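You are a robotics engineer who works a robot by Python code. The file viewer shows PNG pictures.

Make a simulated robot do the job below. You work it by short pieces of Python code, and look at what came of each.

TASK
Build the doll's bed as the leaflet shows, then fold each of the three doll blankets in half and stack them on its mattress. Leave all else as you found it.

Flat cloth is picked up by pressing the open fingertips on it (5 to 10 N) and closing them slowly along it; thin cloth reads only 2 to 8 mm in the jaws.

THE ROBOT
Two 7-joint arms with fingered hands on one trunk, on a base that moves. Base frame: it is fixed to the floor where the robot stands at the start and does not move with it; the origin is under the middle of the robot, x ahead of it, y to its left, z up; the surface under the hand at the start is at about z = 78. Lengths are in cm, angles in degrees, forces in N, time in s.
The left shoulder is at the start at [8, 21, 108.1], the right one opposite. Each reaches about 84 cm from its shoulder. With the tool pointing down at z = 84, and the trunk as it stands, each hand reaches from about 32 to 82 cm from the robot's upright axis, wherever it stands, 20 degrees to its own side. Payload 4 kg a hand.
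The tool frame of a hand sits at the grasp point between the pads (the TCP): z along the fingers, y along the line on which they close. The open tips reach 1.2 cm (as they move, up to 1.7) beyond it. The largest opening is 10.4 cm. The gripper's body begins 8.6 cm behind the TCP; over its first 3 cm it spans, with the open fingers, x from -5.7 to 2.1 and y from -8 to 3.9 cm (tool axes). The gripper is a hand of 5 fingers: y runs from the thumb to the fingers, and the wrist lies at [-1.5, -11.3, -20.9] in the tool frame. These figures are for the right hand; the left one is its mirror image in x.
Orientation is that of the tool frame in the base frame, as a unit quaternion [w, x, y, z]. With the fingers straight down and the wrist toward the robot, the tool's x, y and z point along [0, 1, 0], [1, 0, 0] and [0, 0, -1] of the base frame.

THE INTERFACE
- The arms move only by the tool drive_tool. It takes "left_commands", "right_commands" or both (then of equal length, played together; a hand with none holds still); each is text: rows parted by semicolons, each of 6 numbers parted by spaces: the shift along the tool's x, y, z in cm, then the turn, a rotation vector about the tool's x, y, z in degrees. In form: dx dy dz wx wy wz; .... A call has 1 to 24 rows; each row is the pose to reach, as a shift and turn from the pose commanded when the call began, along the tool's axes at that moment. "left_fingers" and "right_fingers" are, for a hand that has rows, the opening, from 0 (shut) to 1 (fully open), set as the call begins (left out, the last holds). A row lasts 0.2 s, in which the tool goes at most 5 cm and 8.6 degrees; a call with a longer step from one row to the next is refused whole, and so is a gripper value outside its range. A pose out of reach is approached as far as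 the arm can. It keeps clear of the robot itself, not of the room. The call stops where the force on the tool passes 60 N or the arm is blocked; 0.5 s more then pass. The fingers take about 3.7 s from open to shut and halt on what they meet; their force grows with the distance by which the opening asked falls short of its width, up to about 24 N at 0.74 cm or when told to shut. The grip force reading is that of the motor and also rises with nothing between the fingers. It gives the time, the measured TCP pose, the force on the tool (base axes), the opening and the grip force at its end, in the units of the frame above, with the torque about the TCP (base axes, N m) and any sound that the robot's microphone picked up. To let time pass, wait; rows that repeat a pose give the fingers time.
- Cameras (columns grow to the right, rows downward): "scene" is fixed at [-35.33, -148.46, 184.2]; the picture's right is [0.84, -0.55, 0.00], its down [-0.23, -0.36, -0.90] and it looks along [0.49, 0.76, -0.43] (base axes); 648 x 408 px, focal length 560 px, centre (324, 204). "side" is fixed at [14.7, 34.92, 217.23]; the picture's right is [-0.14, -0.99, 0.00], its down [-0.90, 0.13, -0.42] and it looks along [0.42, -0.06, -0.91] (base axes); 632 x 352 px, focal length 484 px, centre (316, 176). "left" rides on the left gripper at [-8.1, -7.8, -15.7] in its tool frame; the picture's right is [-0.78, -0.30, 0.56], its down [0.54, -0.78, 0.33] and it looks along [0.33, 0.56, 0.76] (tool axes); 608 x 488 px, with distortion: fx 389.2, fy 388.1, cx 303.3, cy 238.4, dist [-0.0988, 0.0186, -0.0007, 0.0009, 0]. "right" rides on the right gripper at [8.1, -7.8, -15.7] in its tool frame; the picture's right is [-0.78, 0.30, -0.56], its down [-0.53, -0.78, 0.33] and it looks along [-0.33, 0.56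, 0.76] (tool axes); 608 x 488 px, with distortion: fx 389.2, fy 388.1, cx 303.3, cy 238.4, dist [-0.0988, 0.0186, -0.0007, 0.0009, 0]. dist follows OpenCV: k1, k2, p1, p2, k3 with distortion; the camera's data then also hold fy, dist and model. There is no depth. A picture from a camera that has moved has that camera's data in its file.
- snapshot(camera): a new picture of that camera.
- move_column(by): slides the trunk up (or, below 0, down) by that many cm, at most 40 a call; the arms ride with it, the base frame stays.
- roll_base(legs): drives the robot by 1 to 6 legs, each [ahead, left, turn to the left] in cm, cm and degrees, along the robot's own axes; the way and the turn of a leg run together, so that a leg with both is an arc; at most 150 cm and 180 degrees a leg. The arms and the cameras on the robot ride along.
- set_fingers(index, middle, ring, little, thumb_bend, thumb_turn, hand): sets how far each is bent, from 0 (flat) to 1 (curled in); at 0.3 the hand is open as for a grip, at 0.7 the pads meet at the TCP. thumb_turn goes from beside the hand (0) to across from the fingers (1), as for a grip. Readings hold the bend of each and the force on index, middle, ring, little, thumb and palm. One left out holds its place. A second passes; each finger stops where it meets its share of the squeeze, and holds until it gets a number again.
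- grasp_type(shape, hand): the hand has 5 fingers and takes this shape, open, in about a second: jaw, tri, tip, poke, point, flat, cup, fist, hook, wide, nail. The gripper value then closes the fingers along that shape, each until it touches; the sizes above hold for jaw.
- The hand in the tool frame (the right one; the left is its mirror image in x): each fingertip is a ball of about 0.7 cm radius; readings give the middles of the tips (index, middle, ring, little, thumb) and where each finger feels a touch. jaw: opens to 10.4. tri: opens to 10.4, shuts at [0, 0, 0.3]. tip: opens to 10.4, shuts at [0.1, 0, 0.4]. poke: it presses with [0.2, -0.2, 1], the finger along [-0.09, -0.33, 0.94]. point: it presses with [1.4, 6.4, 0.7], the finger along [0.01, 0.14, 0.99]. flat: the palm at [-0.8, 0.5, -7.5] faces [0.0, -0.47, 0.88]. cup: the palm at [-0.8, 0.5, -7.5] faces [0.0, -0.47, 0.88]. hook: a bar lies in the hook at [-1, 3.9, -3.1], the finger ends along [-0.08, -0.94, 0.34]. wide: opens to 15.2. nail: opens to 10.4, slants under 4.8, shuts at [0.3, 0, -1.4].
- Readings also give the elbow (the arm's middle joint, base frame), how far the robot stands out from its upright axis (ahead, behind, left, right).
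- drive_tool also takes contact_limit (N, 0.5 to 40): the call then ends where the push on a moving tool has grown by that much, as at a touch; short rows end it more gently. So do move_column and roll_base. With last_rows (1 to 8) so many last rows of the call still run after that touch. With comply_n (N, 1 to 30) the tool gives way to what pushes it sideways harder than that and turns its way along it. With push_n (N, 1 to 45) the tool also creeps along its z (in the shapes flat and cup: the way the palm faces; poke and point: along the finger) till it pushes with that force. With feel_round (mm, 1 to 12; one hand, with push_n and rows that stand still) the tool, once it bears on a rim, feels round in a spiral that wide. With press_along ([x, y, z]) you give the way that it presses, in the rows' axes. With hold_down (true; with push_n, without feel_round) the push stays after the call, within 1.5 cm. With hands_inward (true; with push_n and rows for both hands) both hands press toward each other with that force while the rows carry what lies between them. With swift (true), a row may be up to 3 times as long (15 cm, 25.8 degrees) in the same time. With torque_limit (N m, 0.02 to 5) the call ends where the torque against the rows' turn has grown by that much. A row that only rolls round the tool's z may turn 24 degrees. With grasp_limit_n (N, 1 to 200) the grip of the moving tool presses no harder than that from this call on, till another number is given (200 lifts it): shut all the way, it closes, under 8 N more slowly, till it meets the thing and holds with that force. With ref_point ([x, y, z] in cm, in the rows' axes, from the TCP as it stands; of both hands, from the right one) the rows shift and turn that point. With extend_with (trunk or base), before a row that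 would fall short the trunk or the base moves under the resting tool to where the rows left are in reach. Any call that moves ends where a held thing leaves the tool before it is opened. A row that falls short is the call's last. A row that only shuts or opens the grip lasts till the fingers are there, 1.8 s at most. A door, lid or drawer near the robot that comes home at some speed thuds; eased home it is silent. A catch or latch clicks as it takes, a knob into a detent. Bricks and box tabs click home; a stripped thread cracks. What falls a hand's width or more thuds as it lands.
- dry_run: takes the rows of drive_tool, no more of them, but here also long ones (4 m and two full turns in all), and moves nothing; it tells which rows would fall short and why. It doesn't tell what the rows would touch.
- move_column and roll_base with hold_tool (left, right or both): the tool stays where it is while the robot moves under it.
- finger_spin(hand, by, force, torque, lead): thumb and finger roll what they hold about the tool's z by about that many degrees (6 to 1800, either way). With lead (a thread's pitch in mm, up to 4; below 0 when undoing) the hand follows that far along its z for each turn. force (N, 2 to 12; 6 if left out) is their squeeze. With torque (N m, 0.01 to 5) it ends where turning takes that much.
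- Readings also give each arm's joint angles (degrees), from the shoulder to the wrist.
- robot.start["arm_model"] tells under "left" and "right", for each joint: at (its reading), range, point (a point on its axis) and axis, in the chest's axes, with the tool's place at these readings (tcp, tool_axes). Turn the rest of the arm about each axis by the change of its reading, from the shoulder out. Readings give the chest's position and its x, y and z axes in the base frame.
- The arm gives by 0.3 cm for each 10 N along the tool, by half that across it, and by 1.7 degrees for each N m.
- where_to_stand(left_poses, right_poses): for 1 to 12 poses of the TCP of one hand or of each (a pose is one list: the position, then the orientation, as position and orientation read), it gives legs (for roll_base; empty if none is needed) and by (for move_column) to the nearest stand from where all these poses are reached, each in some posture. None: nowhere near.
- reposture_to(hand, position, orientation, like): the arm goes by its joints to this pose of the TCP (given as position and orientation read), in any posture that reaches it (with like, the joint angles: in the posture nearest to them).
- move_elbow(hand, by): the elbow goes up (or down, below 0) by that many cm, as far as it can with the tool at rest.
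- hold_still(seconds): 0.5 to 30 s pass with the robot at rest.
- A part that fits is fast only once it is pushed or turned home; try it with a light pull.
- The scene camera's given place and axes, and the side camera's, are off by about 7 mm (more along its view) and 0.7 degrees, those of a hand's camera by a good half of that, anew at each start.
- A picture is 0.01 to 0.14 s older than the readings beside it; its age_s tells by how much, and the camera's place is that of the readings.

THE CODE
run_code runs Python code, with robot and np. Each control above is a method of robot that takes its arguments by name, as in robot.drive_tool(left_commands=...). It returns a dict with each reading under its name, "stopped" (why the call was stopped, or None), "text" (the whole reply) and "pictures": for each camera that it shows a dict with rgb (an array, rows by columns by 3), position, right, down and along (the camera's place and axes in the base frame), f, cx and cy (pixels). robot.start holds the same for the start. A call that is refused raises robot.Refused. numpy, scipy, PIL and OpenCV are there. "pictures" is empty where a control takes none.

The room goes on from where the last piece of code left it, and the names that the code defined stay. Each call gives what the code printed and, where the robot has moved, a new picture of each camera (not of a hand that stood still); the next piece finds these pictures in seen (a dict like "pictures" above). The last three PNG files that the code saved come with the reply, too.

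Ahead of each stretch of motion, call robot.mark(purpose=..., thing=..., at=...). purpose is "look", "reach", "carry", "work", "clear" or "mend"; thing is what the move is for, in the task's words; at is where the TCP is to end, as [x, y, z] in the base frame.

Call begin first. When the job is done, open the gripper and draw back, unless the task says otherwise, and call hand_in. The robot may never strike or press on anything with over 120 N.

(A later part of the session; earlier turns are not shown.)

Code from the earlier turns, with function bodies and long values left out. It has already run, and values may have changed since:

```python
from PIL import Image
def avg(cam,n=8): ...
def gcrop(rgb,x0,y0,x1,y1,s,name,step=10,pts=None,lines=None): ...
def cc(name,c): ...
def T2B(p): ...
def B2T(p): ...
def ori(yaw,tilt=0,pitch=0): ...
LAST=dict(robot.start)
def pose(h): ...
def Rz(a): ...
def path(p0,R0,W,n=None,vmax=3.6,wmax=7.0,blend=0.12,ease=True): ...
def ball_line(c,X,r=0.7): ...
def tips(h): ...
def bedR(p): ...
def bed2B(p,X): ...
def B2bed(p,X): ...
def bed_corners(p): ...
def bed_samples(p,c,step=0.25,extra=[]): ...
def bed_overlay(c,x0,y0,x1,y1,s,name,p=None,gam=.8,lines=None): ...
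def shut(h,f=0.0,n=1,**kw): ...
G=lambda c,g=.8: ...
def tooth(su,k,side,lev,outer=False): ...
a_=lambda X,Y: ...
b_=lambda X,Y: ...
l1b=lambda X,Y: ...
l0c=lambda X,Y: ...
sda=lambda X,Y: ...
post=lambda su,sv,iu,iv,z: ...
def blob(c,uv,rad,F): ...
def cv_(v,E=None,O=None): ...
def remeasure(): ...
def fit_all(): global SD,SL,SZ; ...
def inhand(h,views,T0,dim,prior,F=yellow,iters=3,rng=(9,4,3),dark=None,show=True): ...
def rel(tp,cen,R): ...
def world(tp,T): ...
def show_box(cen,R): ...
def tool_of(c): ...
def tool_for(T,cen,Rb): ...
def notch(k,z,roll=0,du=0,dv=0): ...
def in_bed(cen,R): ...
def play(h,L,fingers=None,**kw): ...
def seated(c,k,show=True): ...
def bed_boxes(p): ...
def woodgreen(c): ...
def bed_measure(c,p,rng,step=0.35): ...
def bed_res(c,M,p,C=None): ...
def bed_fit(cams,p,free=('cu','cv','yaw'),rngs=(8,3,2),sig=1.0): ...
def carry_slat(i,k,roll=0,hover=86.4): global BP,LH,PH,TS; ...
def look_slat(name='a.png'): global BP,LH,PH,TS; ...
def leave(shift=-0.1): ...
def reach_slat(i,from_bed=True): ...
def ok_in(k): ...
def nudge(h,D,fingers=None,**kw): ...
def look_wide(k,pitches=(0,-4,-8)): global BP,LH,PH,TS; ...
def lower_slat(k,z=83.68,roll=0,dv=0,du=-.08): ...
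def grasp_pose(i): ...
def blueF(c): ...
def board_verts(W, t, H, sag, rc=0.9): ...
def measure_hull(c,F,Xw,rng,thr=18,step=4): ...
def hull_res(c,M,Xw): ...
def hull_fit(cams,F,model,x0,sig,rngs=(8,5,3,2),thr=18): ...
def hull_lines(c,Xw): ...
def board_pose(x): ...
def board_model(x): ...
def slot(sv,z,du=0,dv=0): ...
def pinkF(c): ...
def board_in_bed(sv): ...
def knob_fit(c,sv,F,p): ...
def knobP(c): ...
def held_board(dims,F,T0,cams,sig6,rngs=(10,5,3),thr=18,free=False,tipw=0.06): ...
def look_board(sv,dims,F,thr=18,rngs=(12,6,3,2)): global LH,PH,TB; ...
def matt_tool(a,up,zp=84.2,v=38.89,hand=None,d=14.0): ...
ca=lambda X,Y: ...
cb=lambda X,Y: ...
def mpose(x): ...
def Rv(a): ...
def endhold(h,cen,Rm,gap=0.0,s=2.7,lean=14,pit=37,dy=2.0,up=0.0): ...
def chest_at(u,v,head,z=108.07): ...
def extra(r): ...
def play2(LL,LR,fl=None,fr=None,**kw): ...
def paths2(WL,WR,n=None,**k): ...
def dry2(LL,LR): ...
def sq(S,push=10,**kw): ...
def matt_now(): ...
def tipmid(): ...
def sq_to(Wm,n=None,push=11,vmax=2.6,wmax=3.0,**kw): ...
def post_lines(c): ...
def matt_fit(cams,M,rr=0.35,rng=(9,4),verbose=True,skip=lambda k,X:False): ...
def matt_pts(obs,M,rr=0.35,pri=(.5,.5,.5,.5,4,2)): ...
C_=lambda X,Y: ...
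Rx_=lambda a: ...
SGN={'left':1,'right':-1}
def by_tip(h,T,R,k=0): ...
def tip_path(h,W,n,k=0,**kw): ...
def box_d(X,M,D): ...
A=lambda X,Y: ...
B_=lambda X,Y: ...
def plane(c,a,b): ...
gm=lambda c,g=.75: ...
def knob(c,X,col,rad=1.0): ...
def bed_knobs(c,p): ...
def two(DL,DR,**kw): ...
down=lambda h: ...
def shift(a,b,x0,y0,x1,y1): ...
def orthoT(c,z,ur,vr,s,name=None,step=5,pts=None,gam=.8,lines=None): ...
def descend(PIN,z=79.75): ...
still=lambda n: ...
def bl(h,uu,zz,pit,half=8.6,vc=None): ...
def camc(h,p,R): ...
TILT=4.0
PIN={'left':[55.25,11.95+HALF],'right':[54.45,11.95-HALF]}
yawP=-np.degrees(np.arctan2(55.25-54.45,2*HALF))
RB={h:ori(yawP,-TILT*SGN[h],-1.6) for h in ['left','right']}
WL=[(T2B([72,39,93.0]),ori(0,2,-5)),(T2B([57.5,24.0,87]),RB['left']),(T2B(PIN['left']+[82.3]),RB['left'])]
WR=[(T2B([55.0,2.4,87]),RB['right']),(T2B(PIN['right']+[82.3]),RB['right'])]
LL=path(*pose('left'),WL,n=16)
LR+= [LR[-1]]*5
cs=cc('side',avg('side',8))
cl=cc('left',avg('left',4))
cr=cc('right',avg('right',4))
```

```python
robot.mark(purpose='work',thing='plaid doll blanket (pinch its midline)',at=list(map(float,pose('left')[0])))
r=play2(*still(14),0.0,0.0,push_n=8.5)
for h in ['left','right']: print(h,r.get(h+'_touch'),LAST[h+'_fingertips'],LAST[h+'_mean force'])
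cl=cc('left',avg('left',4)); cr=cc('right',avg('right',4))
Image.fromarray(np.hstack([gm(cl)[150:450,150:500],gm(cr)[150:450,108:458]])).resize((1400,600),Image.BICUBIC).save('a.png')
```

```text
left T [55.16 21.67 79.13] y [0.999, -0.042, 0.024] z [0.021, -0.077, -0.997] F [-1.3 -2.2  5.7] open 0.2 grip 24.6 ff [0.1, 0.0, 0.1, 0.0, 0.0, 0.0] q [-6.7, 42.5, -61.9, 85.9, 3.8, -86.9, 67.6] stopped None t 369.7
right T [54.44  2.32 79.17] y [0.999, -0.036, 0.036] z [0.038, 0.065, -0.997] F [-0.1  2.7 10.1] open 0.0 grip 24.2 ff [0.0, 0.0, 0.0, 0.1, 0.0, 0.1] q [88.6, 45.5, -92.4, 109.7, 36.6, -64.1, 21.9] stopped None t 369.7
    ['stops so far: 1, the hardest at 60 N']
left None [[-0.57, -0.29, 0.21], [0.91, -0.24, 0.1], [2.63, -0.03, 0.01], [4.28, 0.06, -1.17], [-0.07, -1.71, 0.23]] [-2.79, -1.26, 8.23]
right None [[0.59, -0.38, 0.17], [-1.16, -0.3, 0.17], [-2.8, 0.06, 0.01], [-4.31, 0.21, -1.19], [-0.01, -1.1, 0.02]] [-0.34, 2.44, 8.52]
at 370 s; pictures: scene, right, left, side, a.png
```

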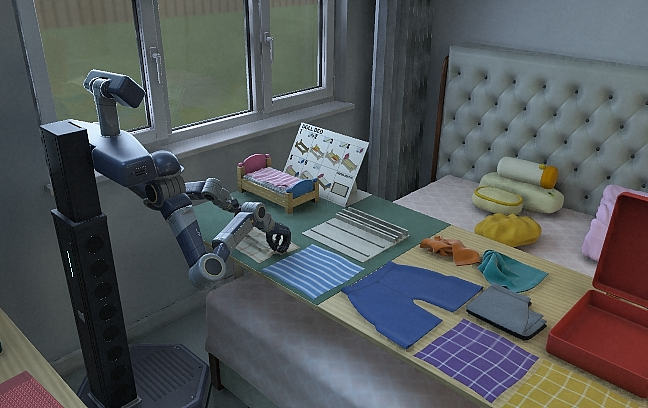

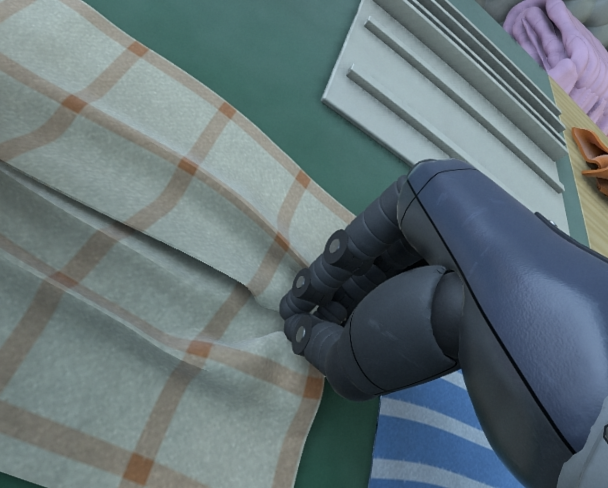

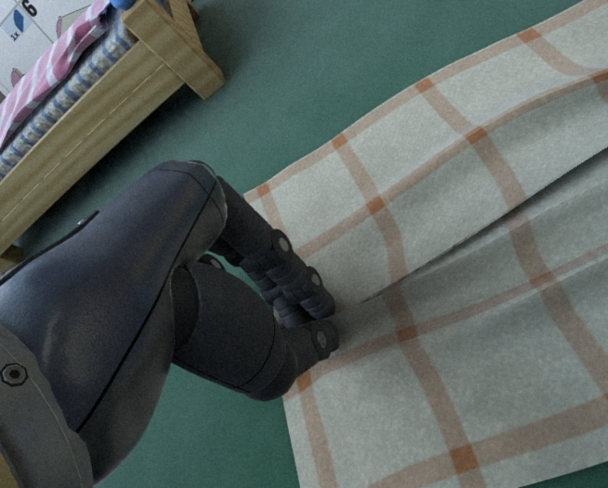

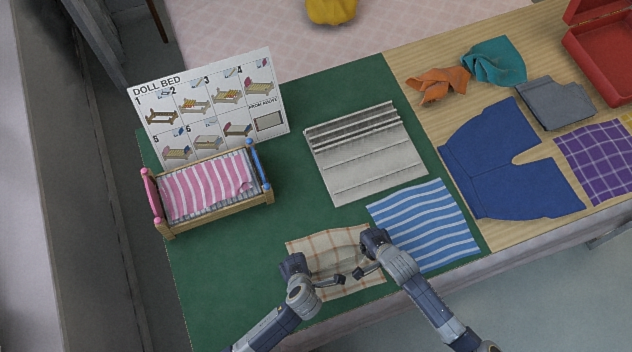

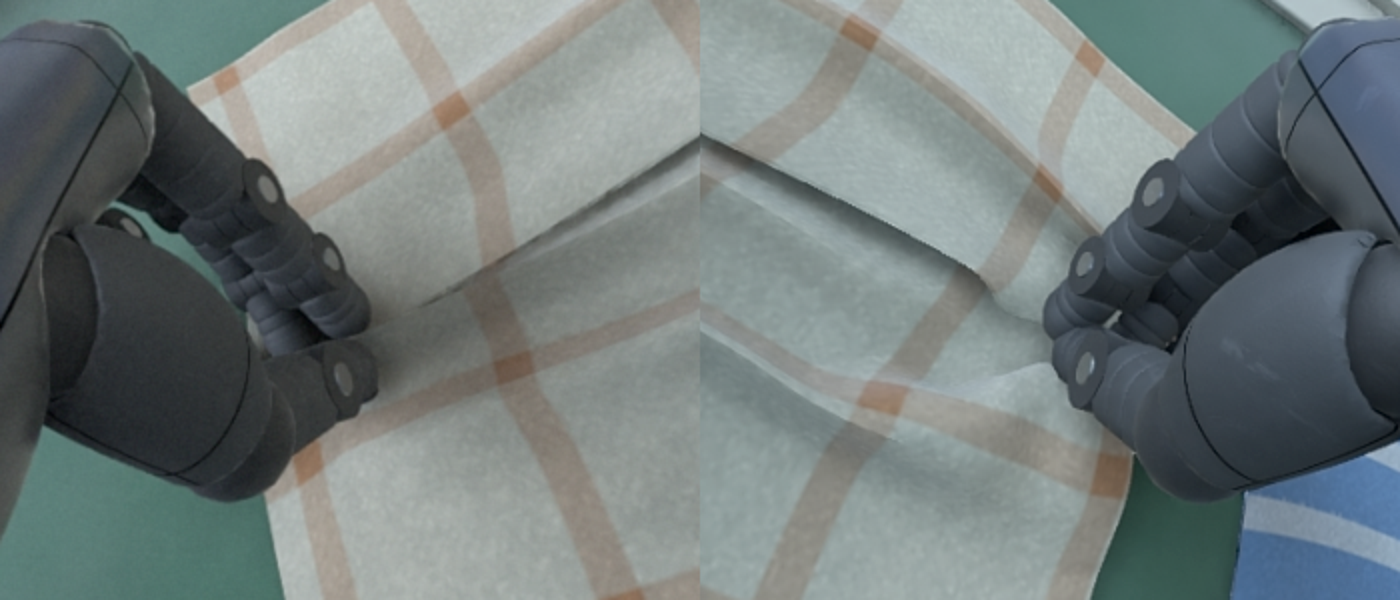

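```python
robot.mark(purpose='work',thing='plaid doll blanket (fold in half by lifting its midline)',at=list(map(float,T2B(PIN['left']+[93]))))
D=[[0,0,z] for z in [0.3,0.7,1.2,1.8,2.5,3.2,3.8,4.2]]
r=two(D,D)
for h in ['left','right']: print(h,LAST[h+'_fingertips'])
cl=cc('left',avg('left',4)); cr=cc('right',avg('right',4))
Image.fromarray(np.hstack([gm(cl)[150:488,150:560],gm(cr)[150:488,48:458]])).resize((1640,676),Image.BICUBIC).save('a.png')
```

```text
left T [55.29 21.68 81.81] y [0.999, -0.041, 0.026] z [0.023, -0.073, -0.997] F [-0.5 -0.2 -0.3] open 0.17 grip 24.1 ff [0.0, 0.0, 0.1, 0.1, 0.1, 0.0] q [-7.6, 44.9, -59.9, 88.2, 5.3, -91.1, 66.4] stopped stopped in row 6 (right hand): the held thing left the tool; the commanded pose is now the measured one t 371.2
right T [54.46  2.2  81.83] y [0.999, -0.038, 0.03] z [0.033, 0.063, -0.998] F [ 0.5  1.6 -0.6] open 0.0 grip 24.2 ff [0.0, 0.0, 0.1, 0.0, 0.0, 0.0] q [86.3, 48.2, -88.0, 112.3, 39.4, -68.7, 23.4] stopped stopped in row 6 (right hand): the held thing left the tool; the commanded pose is now the measured one t 371.2
    ['stops so far: 1, the hardest at 60 N', 'stopped in row 6 (right hand): the held thing left the tool; the commanded pose is now the measured one']
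left [[-0.57, -0.29, 0.21], [0.91, -0.24, 0.1], [2.63, -0.03, 0.01], [4.28, 0.06, -1.17], [-0.07, -1.71, 0.23]]
right [[0.68, -0.08, 0.19], [-1.12, -0.54, 0.11], [-2.8, 0.06, 0.01], [-4.29, 0.26, -1.21], [-0.15, -0.69, -0.11]]
at 372 s; pictures: scene, right, left, side, a.png
```

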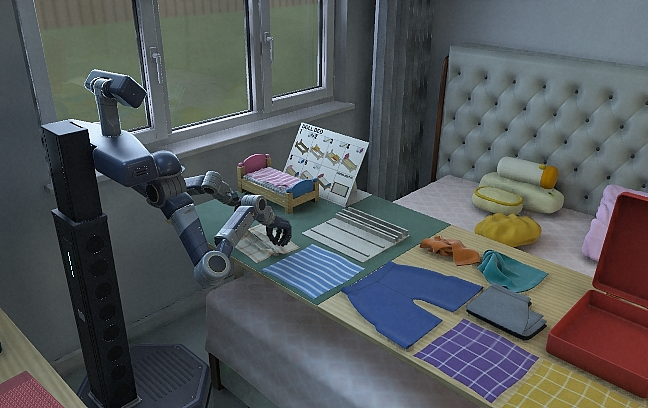

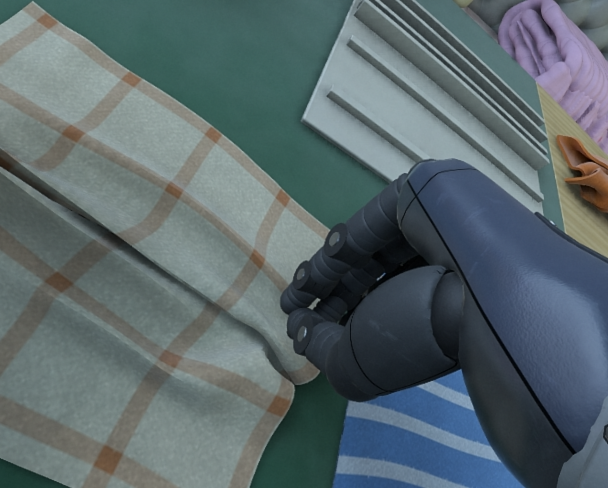

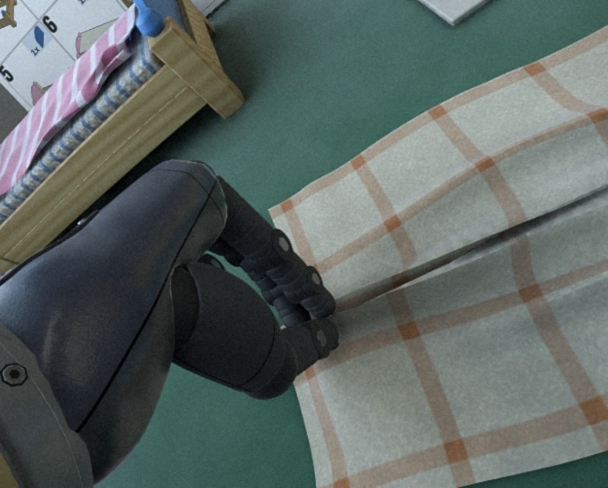

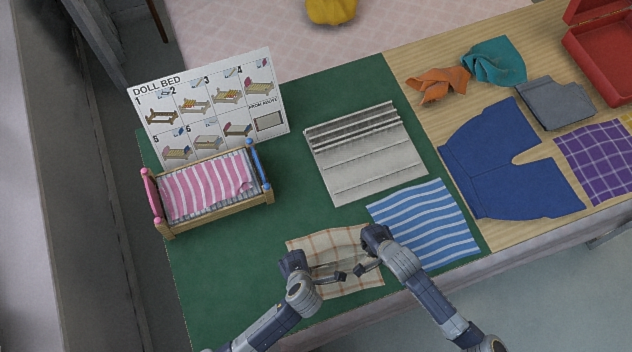

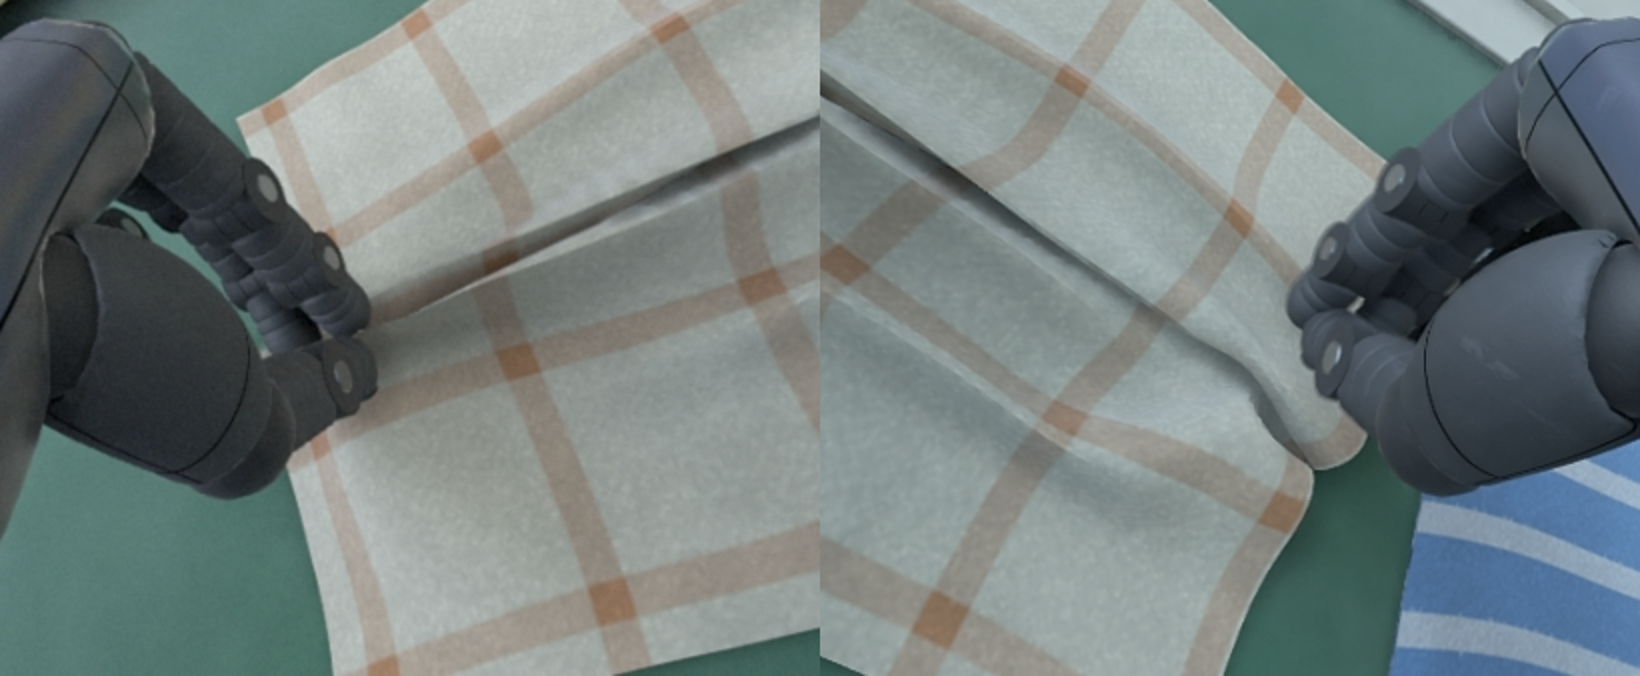

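```python
cl=cc('left',avg('left',6)); cr=cc('right',avg('right',6))
orthoT(cr,78.6,(42,68),(-4,24),36,'a.png',step=2); orthoT(cl,78.6,(42,68),(0,28),36,'b.png',step=2)
cs=cc('side',avg('side',8)); orthoT(cs,78.4,(38,72),(-6,30),24,'c.png')
```

```text
at 377 s; pictures: a.png, b.png, c.png
```

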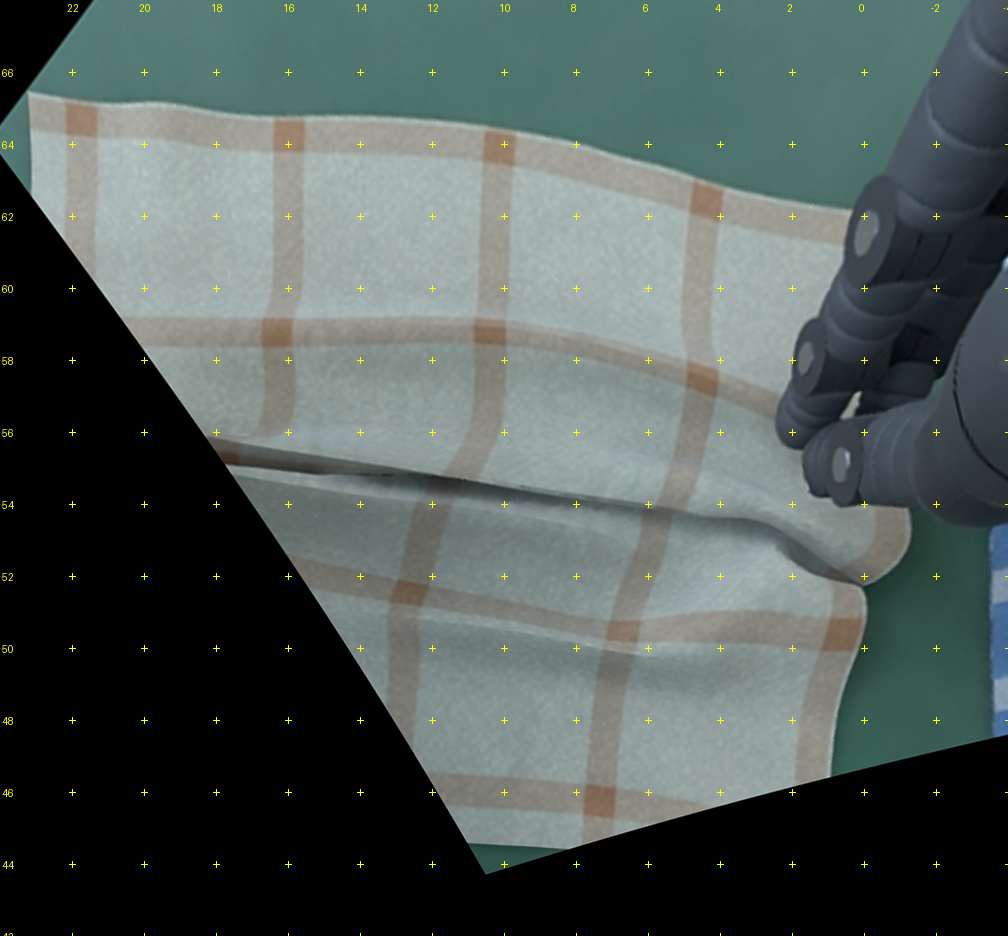

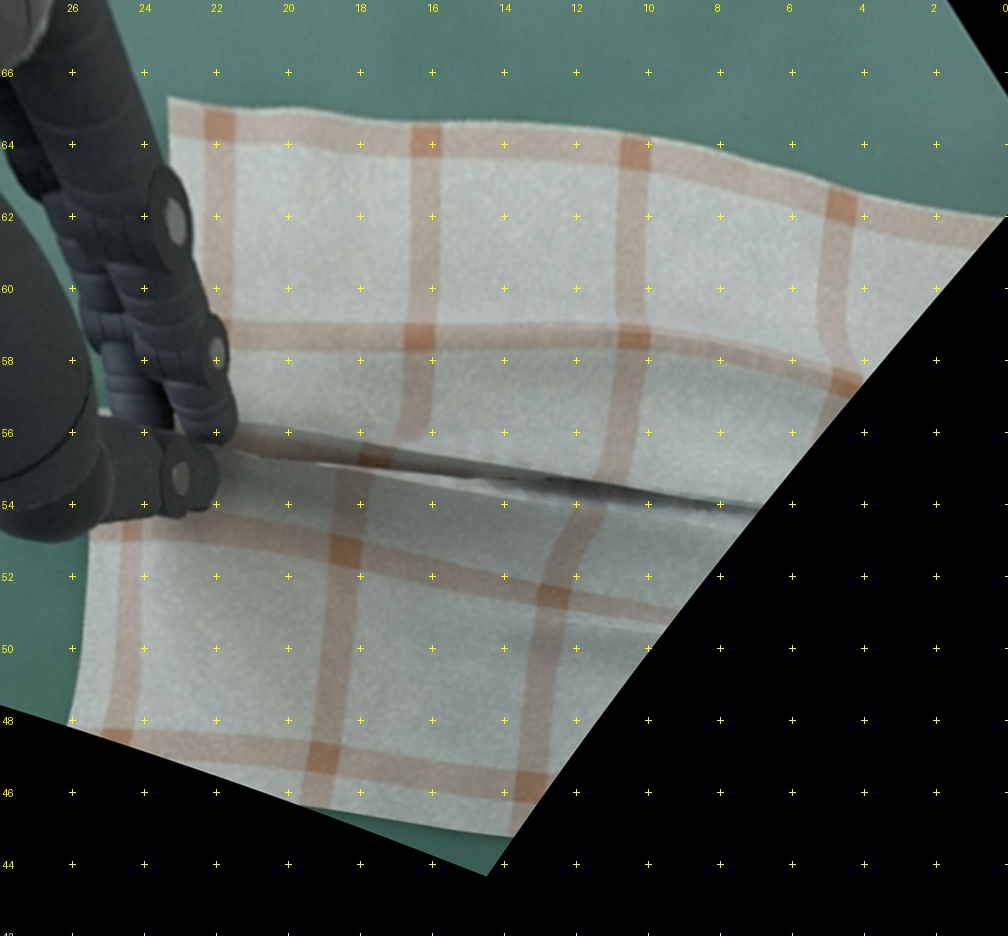

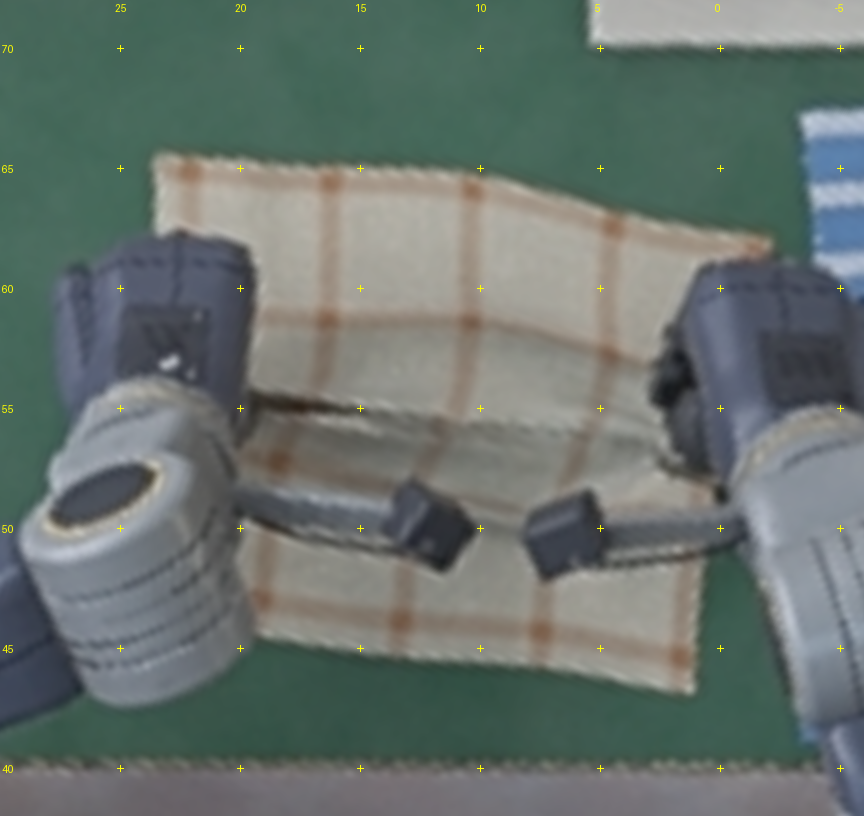

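```python
robot.mark(purpose='mend',thing='plaid doll blanket (spread the pleat, pinch again)',at=list(map(float,T2B([55.3,2.6,79.3]))))
p0,R0=pose('right'); Rr=ori(-4,TILT,-1.6)
L=[(T2B([54.4,2.3,81.85]),R0)]*3+path(T2B([54.4,2.3,81.85]),R0,[(T2B([54.3,2.7,79.6]),Rr)],n=7)
r=play('right',L,0.46)
print(LAST['right_fingertips'])
p0,R0=pose('right')
r=play('right',[(p0,R0)]*3,push_n=5)
p0,R0=pose('right')
L=[(p0+T2B([1.2*min(1,(i+1)/9),0,0]),R0) for i in range(11)]
r=play('right',L,1.0,push_n=5)
print(LAST['right_fingertips'])
cr=cc('right',avg('right',3)); orthoT(cr,78.4,(40,70),(-4,24),32,'a.png',step=2)
```

```text
right T [54.28  2.65 79.6 ] y [0.997, -0.07, 0.027] z [0.032, 0.068, -0.997] F [0.1 1.8 1.8] open 4.58 grip 0.1 ff [0.0, 0.0, 0.0, 0.0, 0.0, 0.1] q [88.0, 44.6, -91.6, 111.3, 34.7, -66.8, 24.5] stopped None t 379.6
    ['stops so far: 1, the hardest at 60 N']
[[0.62, 3.03, 0.36], [-1.13, 3.15, 0.39], [-2.87, 3.14, 0.01], [-4.2, 3.3, -1.16], [-0.03, -3.16, 0.28]]
right T [54.23  2.69 79.37] y [0.997, -0.067, 0.027] z [0.031, 0.068, -0.997] F [-0.8  2.2  1.1] open 4.76 grip 0.2 ff [0.1, 0.0, 0.0, 0.0, 0.0, 0.1] q [88.3, 44.3, -91.9, 111.2, 34.4, -66.6, 24.4] stopped None t 380.5
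    ['stops so far: 1, the hardest at 60 N']
right T [55.45  2.77 79.06] y [0.997, -0.07, 0.024] z [0.029, 0.069, -0.997] F [-4.2 -0.3  3.1] open 9.77 grip 0.0 ff [0.1, 0.0, 0.0, 0.1, 0.0, 0.1] q [84.8, 44.5, -90.1, 108.5, 34.3, -66.1, 24.8] stopped None t 383.3
    ['stops so far: 1, the hardest at 60 N']
[[0.54, 5.89, 0.35], [-1.08, 6.01, 0.28], [-2.68, 5.89, 0.1], [-4.3, 5.69, -1.87], [-0.03, -5.91, 0.16]]
at 384 s; pictures: scene, right, side, a.png
```

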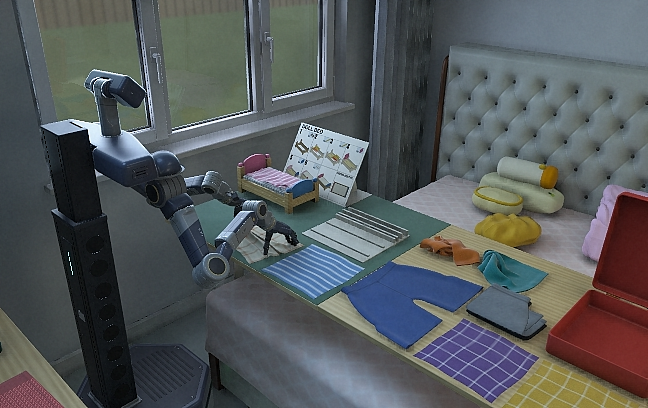

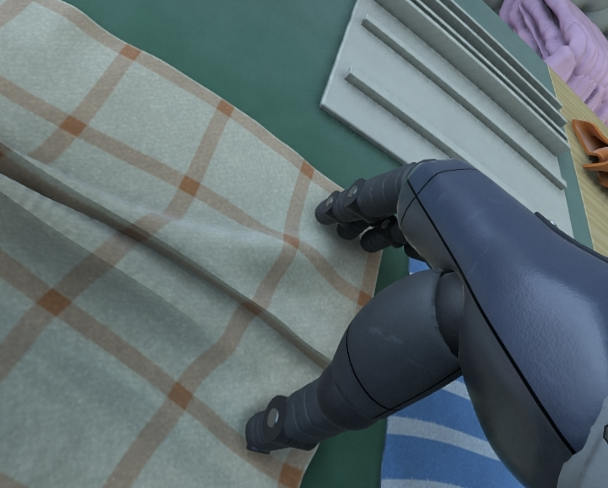

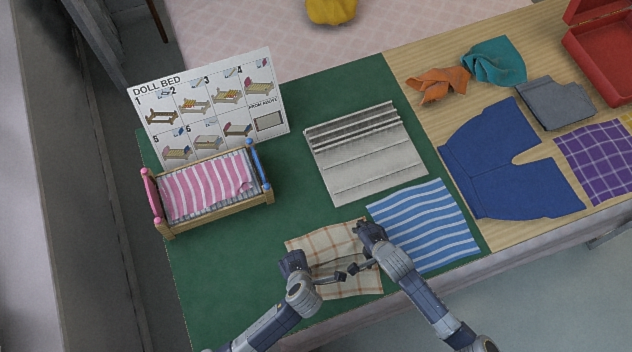

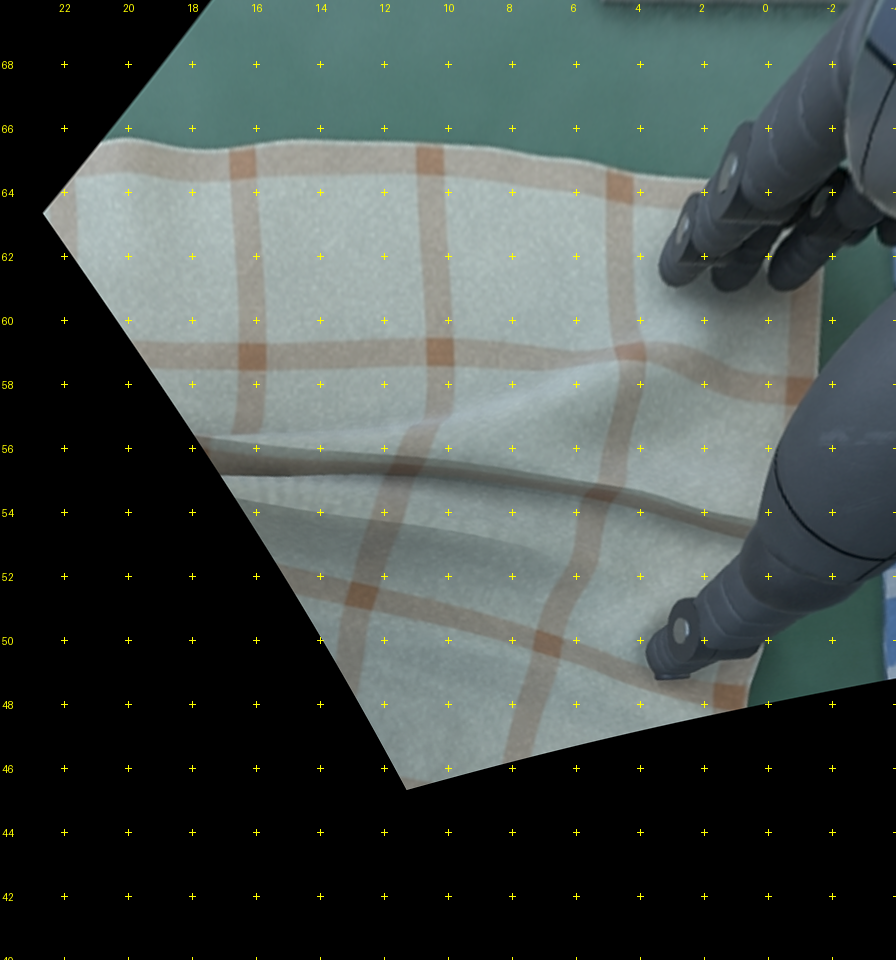

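```python
p0,R0=pose('right'); Rr=ori(-5,4.5,-1.6)
L=path(p0,R0,[(T2B([55.2,2.7,81.3]),R0)],n=3,ease=False)
r=play('right',L)
p0,R0=pose('right')
L=path(p0,R0,[(T2B([53.7,2.55,81.4]),Rr)],n=9)+path(T2B([53.7,2.55,81.4]),Rr,[(T2B([53.7,2.55,79.5]),Rr)],n=5)
r=play('right',L,0.44)
p0,R0=pose('right')
r=play('right',[(p0,R0)]*4,push_n=8.5); print(LAST['right_fingertips'],LAST['right_mean force'])
cr=cc('right',avg('right',3)); orthoT(cr,78.4,(40,70),(-4,24),32,'a.png',step=2)
```

```text
right T [55.27  2.71 81.13] y [0.997, -0.067, 0.027] z [0.031, 0.068, -0.997] F [-0.3  1.8  0.5] open 9.77 grip 0.0 ff [0.1, 0.0, 0.1, 0.1, 0.0, 0.0] q [83.9, 46.3, -87.3, 110.8, 36.4, -69.2, 25.4] stopped None t 387.9
    ['stops so far: 1, the hardest at 60 N']
right T [53.69  2.49 79.54] y [0.996, -0.087, 0.032] z [0.039, 0.075, -0.996] F [-0.6  1.1  0.6] open 4.61 grip 0.2 ff [0.0, 0.1, 0.1, 0.0, 0.1, 0.0] q [90.4, 42.9, -92.2, 112.4, 33.7, -67.2, 24.0] stopped None t 391.0
    ['stops so far: 1, the hardest at 60 N']
right T [53.65  2.55 79.3 ] y [0.996, -0.087, 0.028] z [0.035, 0.075, -0.997] F [-0.6  0.8  9.8] open 4.55 grip 0.2 ff [0.1, 0.0, 0.0, 0.1, 0.1, 0.0] q [90.4, 42.7, -92.5, 112.0, 33.5, -66.9, 23.8] stopped None t 392.2
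    ['stops so far: 1, the hardest at 60 N']
[[0.61, 2.87, 0.48], [-1.06, 3.01, 0.38], [-2.69, 2.99, -0.04], [-4.26, 3.31, -1.11], [-0.01, -3.04, 0.35]] [-1.06, 0.68, 7.04]
at 392 s; pictures: scene, right, side, a.png
```

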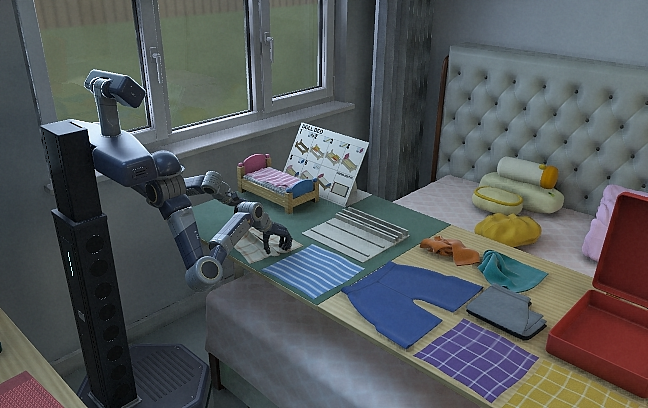

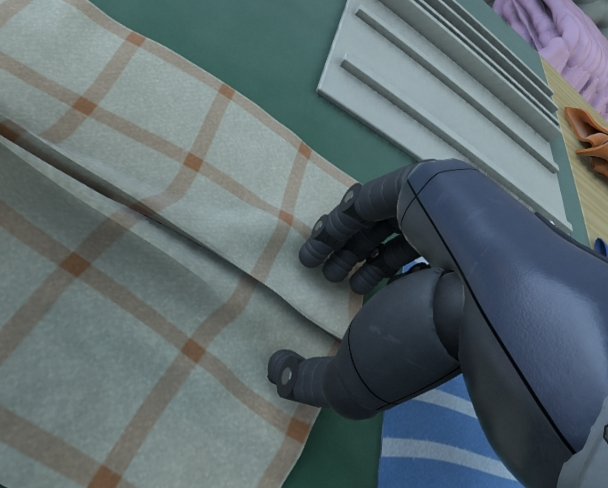

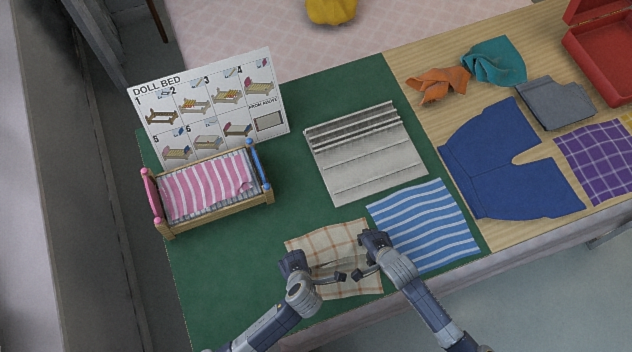

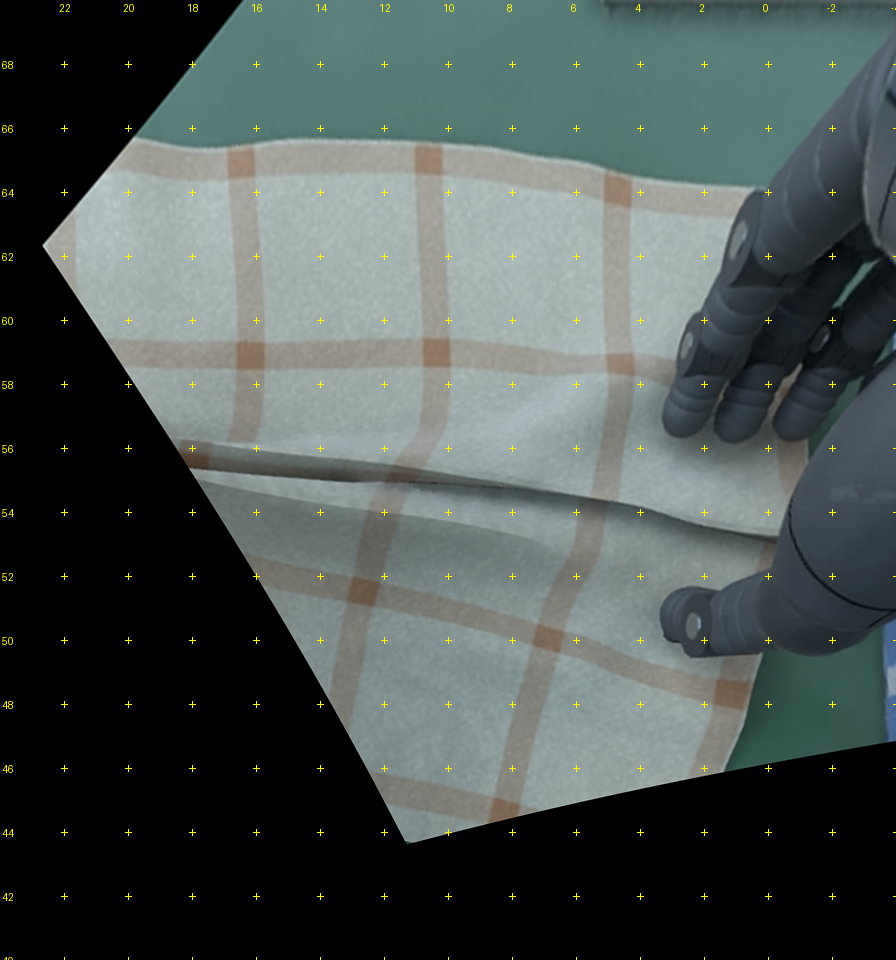

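```python
p0,R0=pose('right')
r=play('right',[(p0,R0)]*11,0.0,push_n=8.0); print(LAST['right_fingertips'],LAST['right_mean force'])
cr=cc('right',avg('right',3)); Image.fromarray(gm(cr)[120:488,48:458]).resize((1230,1104),Image.BICUBIC).save('a.png')
```

```text
right T [53.7   2.66 79.2 ] y [0.996, -0.084, 0.031] z [0.038, 0.077, -0.996] F [-2.   1.7  8.1] open 0.0 grip 24.0 ff [0.0, 0.0, 0.0, 0.1, 0.0, 0.0] q [90.6, 42.4, -92.7, 112.0, 33.4, -66.5, 23.8] stopped None t 396.8
    ['stops so far: 1, the hardest at 60 N']
[[0.65, -0.2, 0.3], [-0.76, -0.27, 0.33], [-2.74, -0.13, 0.11], [-4.33, 0.09, -1.28], [0.05, -1.52, 0.23]] [-2.14, 1.21, 7.94]
at 397 s; pictures: scene, right, side, a.png
```

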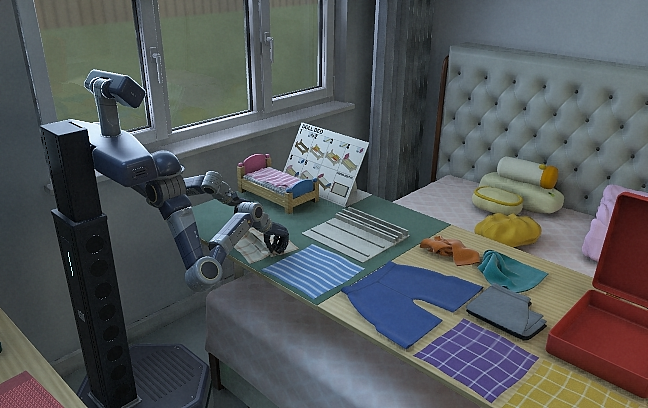

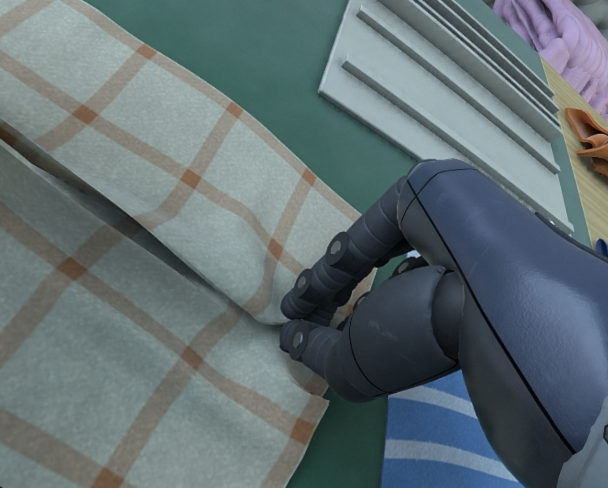

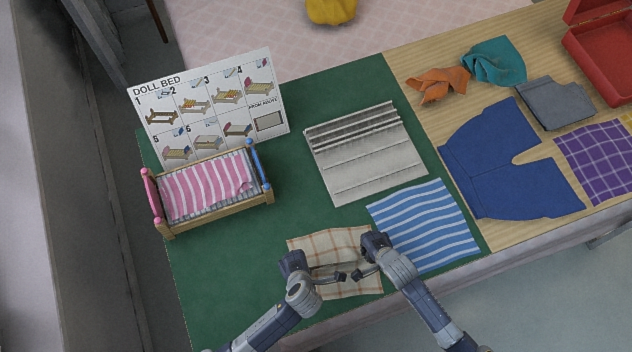

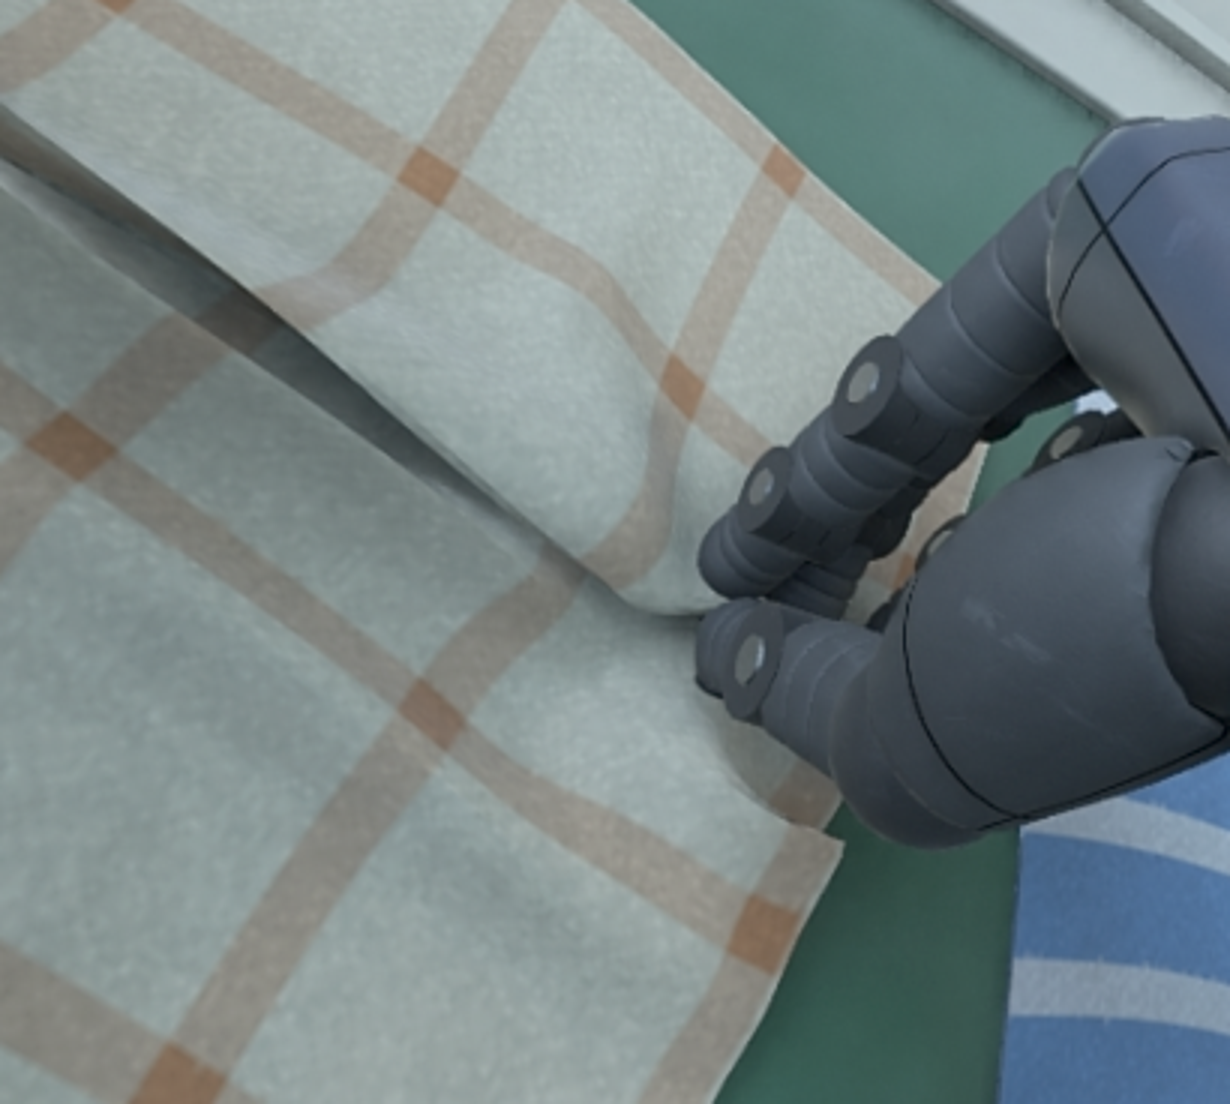

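```python
robot.mark(purpose='work',thing='plaid doll blanket (fold in half by lifting its midline)',at=list(map(float,T2B([55.2,21.7,93]))))
DL=[[0,0,z] for z in [0,0,0,0,0,0.2,0.6,1.2,1.8,2.2]]
DR=[[0.05*i,-0.03*i,z] for i,z in enumerate([0.3,0.7,1.2,1.7,2.2,2.8,3.3,3.9,4.4,4.8])]
r=two(DL,DR)
for h in ['left','right']: print(h,LAST[h+'_fingertips'])
cl=cc('left',avg('left',3)); cr=cc('right',avg('right',3))
Image.fromarray(np.hstack([gm(cl)[150:488,150:608],gm(cr)[150:488,0:458]])).resize((1832,676),Image.BICUBIC).save('a.png')
```

```text
left T [55.33 21.68 84.04] y [0.999, -0.042, 0.027] z [0.024, -0.075, -0.997] F [-0.2 -1.5  0.3] open 0.17 grip 24.2 ff [0.1, 0.0, 0.1, 0.1, 0.1, 0.1] q [-8.5, 47.1, -58.0, 89.5, 6.8, -94.3, 65.6] stopped None t 399.4
right T [54.14  2.32 83.73] y [0.996, -0.087, 0.032] z [0.039, 0.075, -0.996] F [1.5 1.1 0. ] open 0.0 grip 24.3 ff [0.0, 0.1, 0.0, 0.0, 0.0, 0.0] q [85.1, 47.3, -84.1, 114.9, 38.8, -73.6, 26.0] stopped None t 399.4
    ['stops so far: 1, the hardest at 60 N']
left [[-0.6, -0.21, 0.24], [0.91, -0.24, 0.1], [2.63, -0.03, 0.01], [4.28, 0.06, -1.17], [-0.07, -1.64, 0.16]]
right [[0.65, -0.2, 0.3], [-0.75, -0.32, 0.23], [-2.74, -0.13, 0.11], [-4.33, 0.09, -1.28], [-0.14, -1.45, 0.19]]
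at 400 s; pictures: scene, right, left, side, a.png
```

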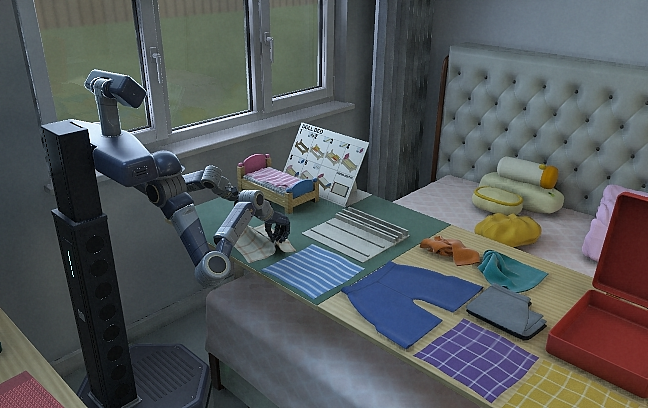

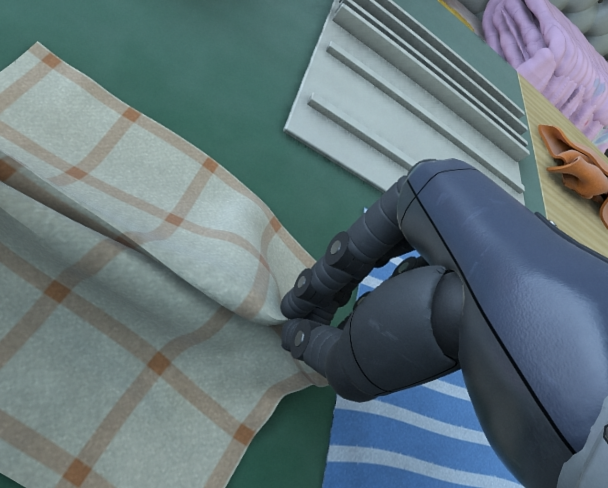

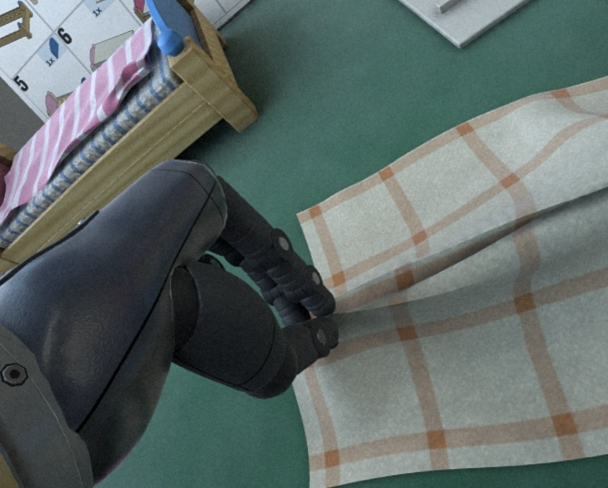

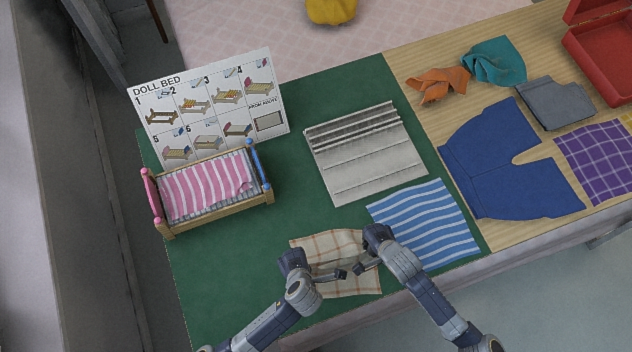

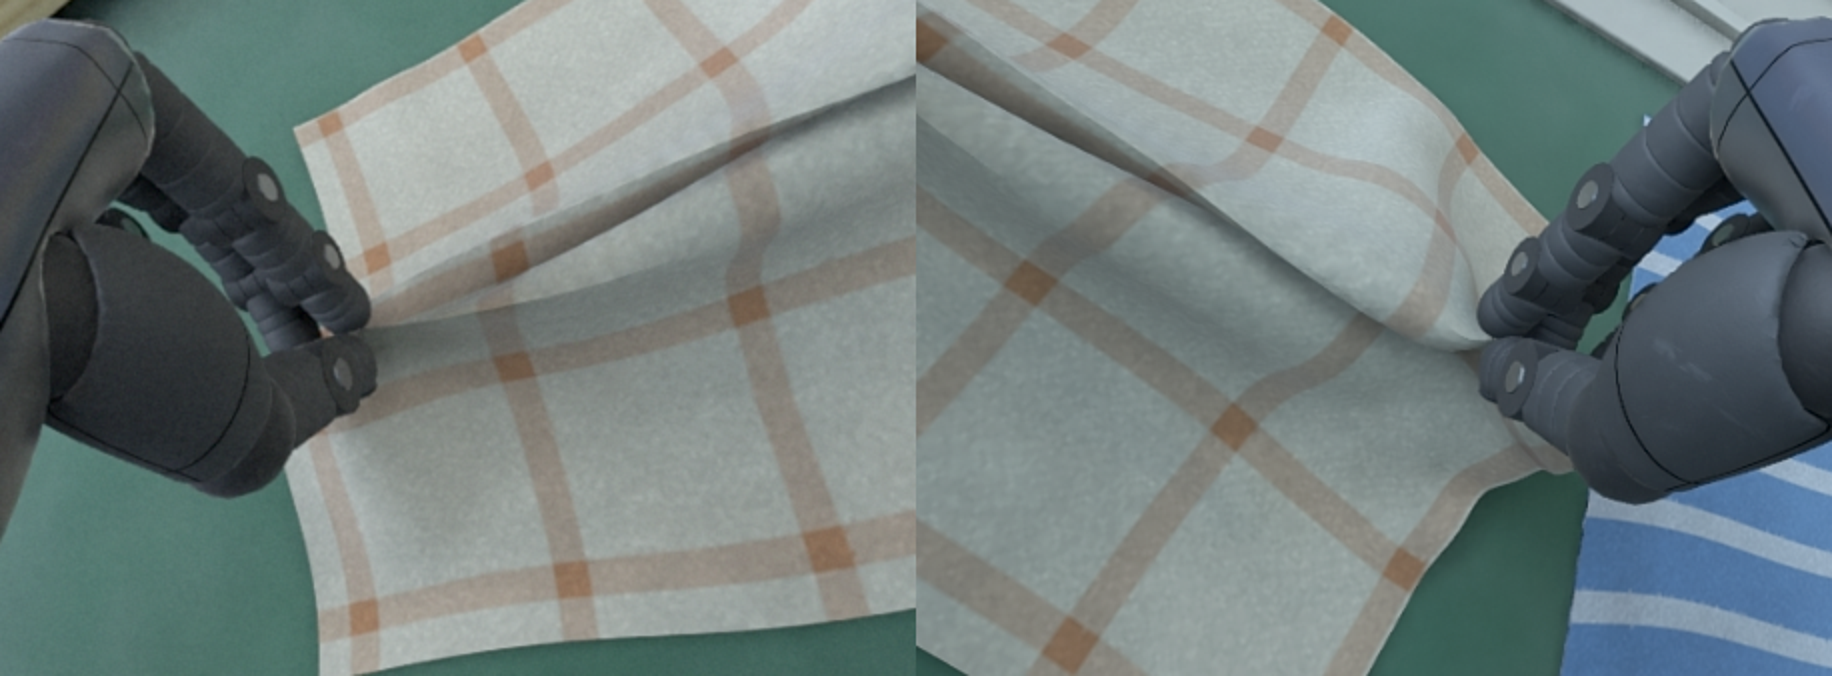

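```python
cl=cc('left',avg('left',6)); cr=cc('right',avg('right',6))
gcrop(gm(cl),200,40,608,488,2.6,'a.png',step=20); gcrop(gm(cr),0,30,408,488,2.6,'b.png',step=20)
cs=cc('side',avg('side',8)); orthoT(cs,78.4,(38,72),(-6,30),24,'c.png')
```

```text
at 401 s; pictures: a.png, b.png, c.png
```

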